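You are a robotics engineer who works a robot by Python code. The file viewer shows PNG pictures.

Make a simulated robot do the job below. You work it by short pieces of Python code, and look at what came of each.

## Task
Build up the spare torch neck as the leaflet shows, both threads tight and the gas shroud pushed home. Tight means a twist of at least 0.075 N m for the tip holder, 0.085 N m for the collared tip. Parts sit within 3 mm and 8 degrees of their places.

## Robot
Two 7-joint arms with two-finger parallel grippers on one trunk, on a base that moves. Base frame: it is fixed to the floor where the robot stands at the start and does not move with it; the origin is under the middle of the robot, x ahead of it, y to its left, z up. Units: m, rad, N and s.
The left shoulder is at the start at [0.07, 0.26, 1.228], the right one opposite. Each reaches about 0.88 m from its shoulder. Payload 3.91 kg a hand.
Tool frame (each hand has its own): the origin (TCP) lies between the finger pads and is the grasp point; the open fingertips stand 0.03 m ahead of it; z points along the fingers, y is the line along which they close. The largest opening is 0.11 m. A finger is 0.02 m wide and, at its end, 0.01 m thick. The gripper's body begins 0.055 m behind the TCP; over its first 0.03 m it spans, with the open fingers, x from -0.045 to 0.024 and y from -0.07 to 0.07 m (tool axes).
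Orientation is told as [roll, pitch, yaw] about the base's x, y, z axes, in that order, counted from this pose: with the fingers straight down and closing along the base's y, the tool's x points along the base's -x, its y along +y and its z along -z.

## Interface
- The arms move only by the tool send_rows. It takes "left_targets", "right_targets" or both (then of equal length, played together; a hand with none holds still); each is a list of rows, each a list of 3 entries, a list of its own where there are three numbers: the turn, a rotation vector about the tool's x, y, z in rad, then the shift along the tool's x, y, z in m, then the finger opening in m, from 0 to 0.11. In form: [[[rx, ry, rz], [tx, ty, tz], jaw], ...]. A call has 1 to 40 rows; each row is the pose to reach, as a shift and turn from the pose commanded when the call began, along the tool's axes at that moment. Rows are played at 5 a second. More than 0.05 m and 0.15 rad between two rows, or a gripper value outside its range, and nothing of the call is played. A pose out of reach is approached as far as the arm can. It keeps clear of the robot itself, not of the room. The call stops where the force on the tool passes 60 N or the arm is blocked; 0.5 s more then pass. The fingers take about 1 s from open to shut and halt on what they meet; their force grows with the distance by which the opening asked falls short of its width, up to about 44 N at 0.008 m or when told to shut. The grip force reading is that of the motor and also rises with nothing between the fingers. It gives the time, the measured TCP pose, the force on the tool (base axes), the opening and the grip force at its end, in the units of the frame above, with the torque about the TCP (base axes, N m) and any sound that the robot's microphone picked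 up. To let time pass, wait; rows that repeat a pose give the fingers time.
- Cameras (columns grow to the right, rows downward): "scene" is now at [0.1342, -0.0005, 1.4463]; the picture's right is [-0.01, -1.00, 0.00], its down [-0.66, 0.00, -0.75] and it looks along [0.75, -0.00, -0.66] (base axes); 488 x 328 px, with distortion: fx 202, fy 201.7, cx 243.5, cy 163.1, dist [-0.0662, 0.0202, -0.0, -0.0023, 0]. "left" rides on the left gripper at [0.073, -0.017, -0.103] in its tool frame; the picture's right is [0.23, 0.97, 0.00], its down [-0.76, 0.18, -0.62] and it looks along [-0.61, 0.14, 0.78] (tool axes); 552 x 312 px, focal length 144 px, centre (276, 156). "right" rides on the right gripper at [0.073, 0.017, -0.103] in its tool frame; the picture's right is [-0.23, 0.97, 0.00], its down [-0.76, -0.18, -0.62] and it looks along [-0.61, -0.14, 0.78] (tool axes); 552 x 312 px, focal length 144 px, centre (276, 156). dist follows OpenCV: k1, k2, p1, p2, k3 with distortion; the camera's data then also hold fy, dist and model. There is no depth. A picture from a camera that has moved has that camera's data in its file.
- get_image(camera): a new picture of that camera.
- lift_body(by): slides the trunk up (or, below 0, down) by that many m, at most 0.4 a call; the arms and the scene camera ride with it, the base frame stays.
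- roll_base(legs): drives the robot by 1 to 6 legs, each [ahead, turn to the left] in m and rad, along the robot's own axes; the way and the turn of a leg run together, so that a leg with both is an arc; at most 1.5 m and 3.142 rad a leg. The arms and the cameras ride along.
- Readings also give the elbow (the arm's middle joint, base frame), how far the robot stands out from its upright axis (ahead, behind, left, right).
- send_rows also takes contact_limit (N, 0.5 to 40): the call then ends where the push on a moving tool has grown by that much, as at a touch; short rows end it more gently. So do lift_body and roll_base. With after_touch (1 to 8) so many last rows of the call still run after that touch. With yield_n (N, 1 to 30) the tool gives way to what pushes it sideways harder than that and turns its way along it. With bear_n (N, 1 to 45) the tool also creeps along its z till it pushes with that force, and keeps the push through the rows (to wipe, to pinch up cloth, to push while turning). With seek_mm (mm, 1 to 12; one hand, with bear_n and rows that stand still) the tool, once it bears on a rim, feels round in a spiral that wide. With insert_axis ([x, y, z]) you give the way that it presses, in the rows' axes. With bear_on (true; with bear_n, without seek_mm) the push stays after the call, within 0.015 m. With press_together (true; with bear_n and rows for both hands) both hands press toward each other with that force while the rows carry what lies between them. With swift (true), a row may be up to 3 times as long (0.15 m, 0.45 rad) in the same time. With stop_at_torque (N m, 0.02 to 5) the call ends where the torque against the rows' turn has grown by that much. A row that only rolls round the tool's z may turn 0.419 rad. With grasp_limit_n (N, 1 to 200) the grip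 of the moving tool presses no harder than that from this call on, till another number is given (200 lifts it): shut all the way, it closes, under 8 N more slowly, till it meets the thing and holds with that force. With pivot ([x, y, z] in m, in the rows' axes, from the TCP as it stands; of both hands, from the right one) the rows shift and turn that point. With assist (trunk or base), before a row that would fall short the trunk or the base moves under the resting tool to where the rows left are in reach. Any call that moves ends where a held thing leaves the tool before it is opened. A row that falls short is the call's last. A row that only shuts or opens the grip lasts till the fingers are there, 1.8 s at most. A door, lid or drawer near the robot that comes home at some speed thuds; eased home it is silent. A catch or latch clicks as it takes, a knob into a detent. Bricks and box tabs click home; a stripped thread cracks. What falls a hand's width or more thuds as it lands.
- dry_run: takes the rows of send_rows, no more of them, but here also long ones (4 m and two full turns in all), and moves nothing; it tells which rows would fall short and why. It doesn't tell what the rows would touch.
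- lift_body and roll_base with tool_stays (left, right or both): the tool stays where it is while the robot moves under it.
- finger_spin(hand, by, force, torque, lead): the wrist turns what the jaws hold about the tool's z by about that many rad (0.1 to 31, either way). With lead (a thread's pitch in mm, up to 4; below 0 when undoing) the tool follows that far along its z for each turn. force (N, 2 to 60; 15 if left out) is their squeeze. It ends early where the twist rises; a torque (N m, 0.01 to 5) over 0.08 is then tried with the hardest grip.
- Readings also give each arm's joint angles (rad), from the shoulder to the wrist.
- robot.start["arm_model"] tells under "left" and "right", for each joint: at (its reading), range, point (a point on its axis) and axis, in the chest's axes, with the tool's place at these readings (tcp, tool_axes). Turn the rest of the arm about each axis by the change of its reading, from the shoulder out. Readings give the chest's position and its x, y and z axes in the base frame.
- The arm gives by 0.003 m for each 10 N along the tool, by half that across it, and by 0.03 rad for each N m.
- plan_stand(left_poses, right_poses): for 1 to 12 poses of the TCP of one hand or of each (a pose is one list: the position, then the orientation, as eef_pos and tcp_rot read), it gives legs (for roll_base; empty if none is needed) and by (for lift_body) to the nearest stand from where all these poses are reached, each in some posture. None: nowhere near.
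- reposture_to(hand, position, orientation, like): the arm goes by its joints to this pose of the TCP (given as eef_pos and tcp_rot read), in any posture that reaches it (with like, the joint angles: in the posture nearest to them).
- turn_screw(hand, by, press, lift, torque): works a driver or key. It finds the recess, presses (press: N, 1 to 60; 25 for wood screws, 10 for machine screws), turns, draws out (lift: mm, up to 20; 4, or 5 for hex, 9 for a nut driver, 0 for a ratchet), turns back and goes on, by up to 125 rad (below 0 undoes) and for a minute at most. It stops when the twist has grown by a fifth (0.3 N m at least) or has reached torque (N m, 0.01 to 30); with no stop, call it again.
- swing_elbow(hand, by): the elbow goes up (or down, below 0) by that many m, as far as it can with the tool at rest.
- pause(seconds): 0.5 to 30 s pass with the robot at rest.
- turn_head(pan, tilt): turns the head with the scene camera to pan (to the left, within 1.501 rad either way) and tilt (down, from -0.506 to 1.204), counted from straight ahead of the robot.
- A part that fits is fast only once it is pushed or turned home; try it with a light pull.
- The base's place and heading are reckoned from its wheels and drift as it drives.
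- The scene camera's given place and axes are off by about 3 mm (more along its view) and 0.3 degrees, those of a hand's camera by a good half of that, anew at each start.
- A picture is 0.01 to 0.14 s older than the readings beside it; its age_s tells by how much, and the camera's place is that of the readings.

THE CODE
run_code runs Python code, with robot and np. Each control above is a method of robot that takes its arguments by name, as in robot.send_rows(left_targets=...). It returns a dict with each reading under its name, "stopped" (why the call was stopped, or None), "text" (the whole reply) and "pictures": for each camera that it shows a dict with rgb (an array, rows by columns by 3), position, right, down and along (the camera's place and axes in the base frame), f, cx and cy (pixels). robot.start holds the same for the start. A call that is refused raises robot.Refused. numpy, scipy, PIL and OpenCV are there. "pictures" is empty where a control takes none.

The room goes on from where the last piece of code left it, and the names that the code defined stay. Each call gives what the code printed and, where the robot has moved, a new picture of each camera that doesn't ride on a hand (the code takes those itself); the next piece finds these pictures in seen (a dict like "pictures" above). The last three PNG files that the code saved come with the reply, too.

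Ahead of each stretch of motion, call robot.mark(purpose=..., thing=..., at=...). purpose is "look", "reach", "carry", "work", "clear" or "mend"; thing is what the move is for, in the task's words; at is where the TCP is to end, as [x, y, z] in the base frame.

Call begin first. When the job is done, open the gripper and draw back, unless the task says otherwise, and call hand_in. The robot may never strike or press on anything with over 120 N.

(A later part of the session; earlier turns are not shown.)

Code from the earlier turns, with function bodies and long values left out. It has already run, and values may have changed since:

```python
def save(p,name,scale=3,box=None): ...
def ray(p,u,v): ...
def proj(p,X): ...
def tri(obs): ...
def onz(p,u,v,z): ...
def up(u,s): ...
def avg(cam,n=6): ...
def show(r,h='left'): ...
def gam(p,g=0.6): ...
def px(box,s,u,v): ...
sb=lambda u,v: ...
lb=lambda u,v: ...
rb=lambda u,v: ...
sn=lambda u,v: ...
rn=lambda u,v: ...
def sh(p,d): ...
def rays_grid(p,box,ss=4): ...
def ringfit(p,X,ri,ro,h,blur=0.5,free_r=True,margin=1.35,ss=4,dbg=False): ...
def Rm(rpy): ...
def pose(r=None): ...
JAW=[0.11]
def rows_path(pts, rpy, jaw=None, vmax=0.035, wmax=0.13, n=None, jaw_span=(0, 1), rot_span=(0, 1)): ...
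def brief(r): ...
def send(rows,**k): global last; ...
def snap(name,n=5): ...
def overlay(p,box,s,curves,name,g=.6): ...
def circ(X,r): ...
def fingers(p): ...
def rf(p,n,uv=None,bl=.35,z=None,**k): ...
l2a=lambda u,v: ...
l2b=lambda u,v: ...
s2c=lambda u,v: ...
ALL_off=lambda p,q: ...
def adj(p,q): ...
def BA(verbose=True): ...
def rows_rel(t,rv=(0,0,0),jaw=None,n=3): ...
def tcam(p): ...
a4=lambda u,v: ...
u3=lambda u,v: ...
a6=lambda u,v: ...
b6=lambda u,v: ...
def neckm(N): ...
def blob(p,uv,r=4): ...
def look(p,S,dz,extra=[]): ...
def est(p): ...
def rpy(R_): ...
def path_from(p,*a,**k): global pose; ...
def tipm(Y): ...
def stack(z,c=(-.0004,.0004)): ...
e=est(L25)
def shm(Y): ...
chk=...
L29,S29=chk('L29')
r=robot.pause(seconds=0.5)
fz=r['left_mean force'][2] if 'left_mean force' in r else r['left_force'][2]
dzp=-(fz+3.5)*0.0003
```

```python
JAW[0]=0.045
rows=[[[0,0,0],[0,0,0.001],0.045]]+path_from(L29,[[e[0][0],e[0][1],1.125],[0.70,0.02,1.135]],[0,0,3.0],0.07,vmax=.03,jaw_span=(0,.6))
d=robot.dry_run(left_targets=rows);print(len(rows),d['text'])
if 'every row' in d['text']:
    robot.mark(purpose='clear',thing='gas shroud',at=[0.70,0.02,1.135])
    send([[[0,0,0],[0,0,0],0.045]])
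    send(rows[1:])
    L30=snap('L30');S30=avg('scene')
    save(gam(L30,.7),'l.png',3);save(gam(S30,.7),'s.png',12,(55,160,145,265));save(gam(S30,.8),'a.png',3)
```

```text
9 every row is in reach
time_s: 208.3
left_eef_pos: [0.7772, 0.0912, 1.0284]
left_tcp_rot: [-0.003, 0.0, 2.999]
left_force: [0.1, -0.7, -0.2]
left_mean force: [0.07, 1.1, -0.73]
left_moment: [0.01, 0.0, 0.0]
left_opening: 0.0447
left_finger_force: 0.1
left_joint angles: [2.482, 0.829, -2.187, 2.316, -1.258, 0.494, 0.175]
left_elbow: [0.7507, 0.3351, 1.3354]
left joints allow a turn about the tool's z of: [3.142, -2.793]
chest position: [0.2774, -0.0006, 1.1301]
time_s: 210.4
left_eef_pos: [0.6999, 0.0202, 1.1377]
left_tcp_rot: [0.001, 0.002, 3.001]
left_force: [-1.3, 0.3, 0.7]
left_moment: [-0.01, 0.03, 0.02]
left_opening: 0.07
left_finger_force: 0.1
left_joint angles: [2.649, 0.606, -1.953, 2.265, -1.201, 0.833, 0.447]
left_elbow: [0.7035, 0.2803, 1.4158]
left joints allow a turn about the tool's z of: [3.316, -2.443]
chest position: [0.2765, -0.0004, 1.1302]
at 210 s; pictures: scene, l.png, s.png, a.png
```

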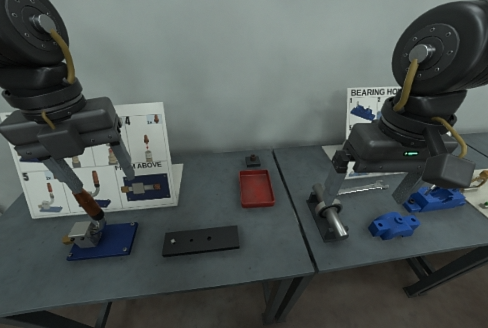

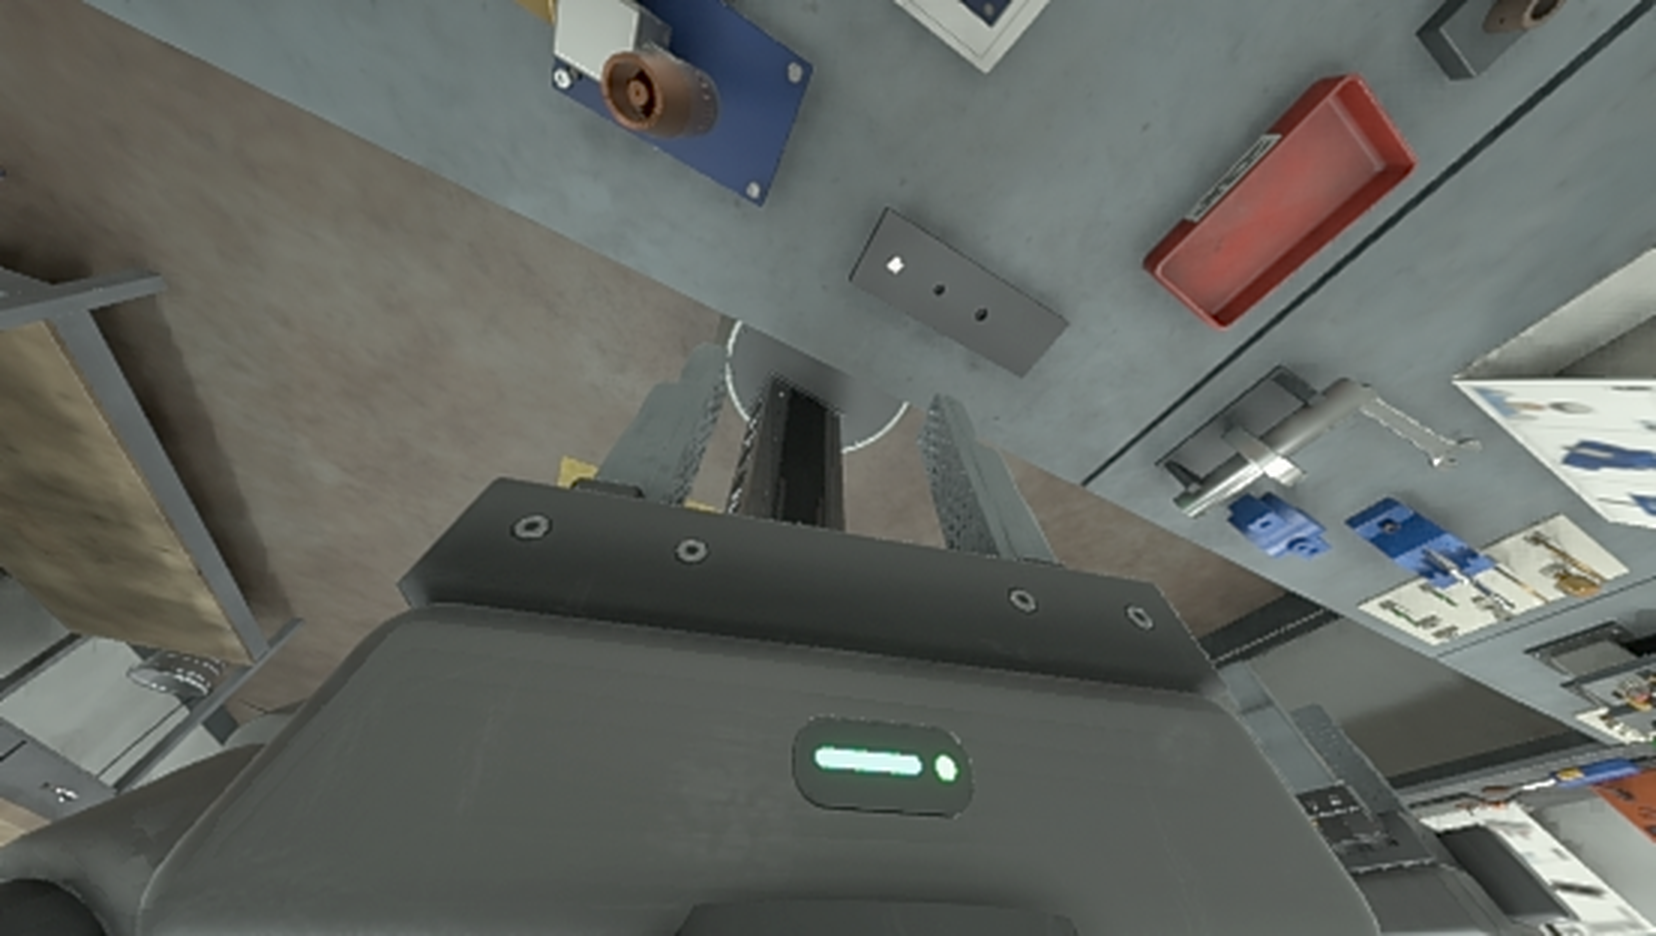

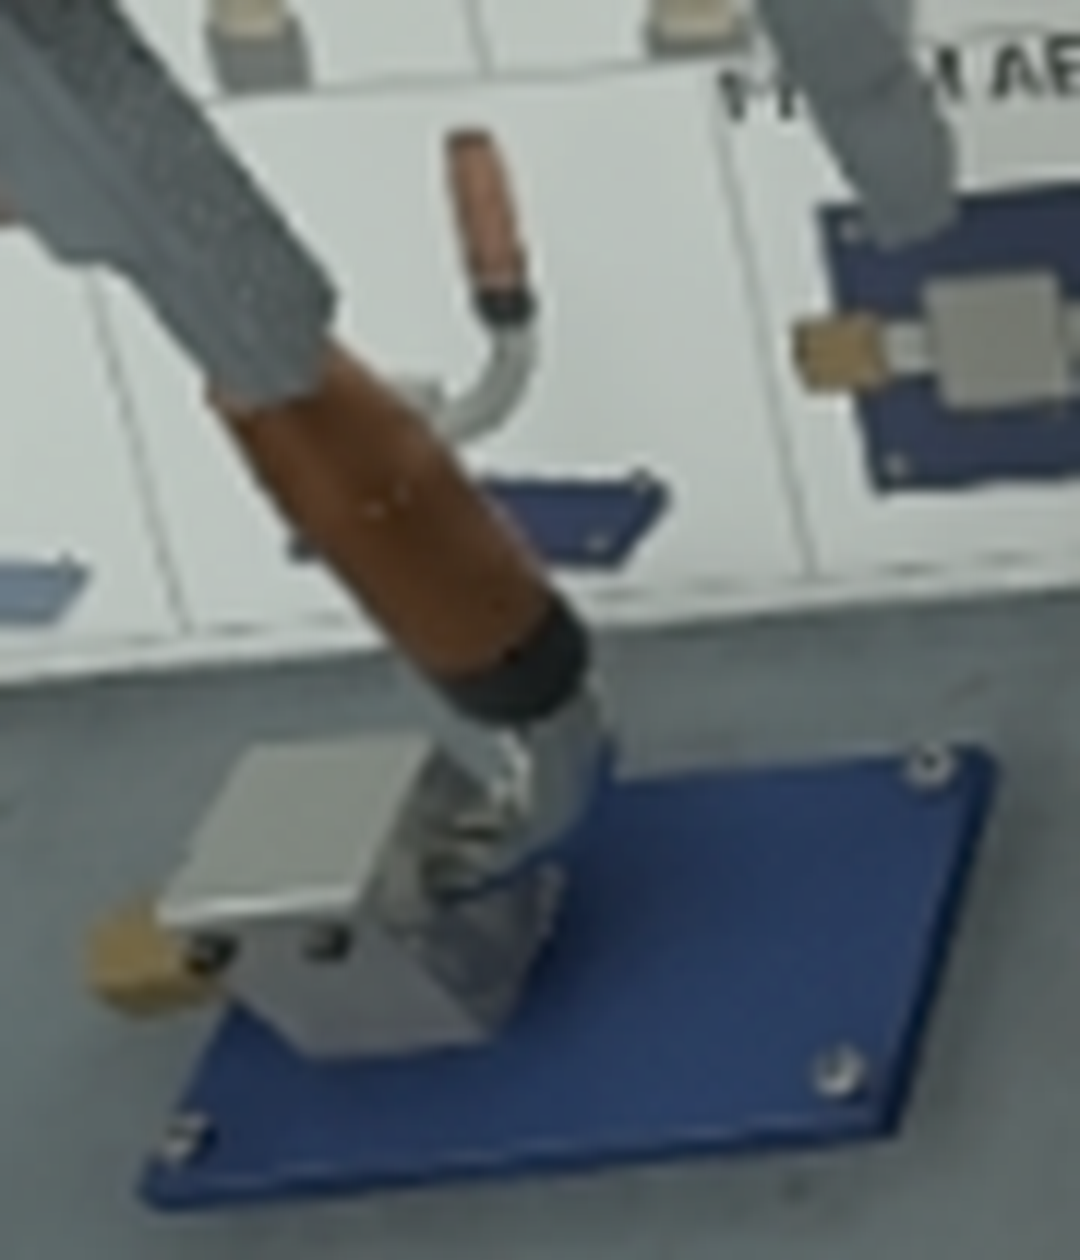

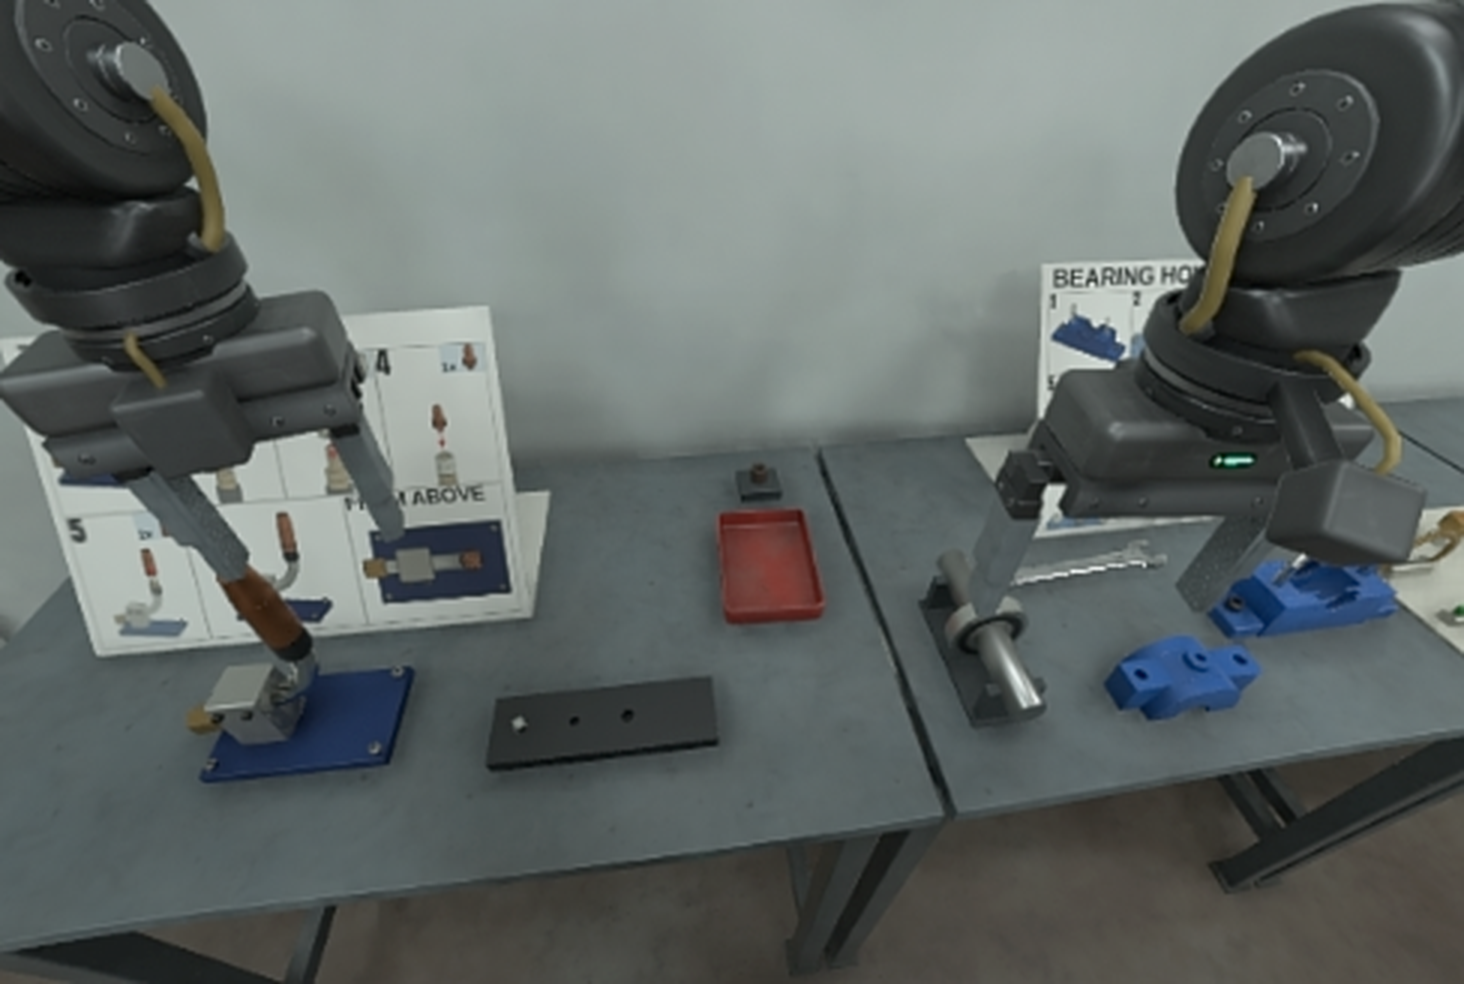

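Request:
hand_in()

```text
Handed in.
```

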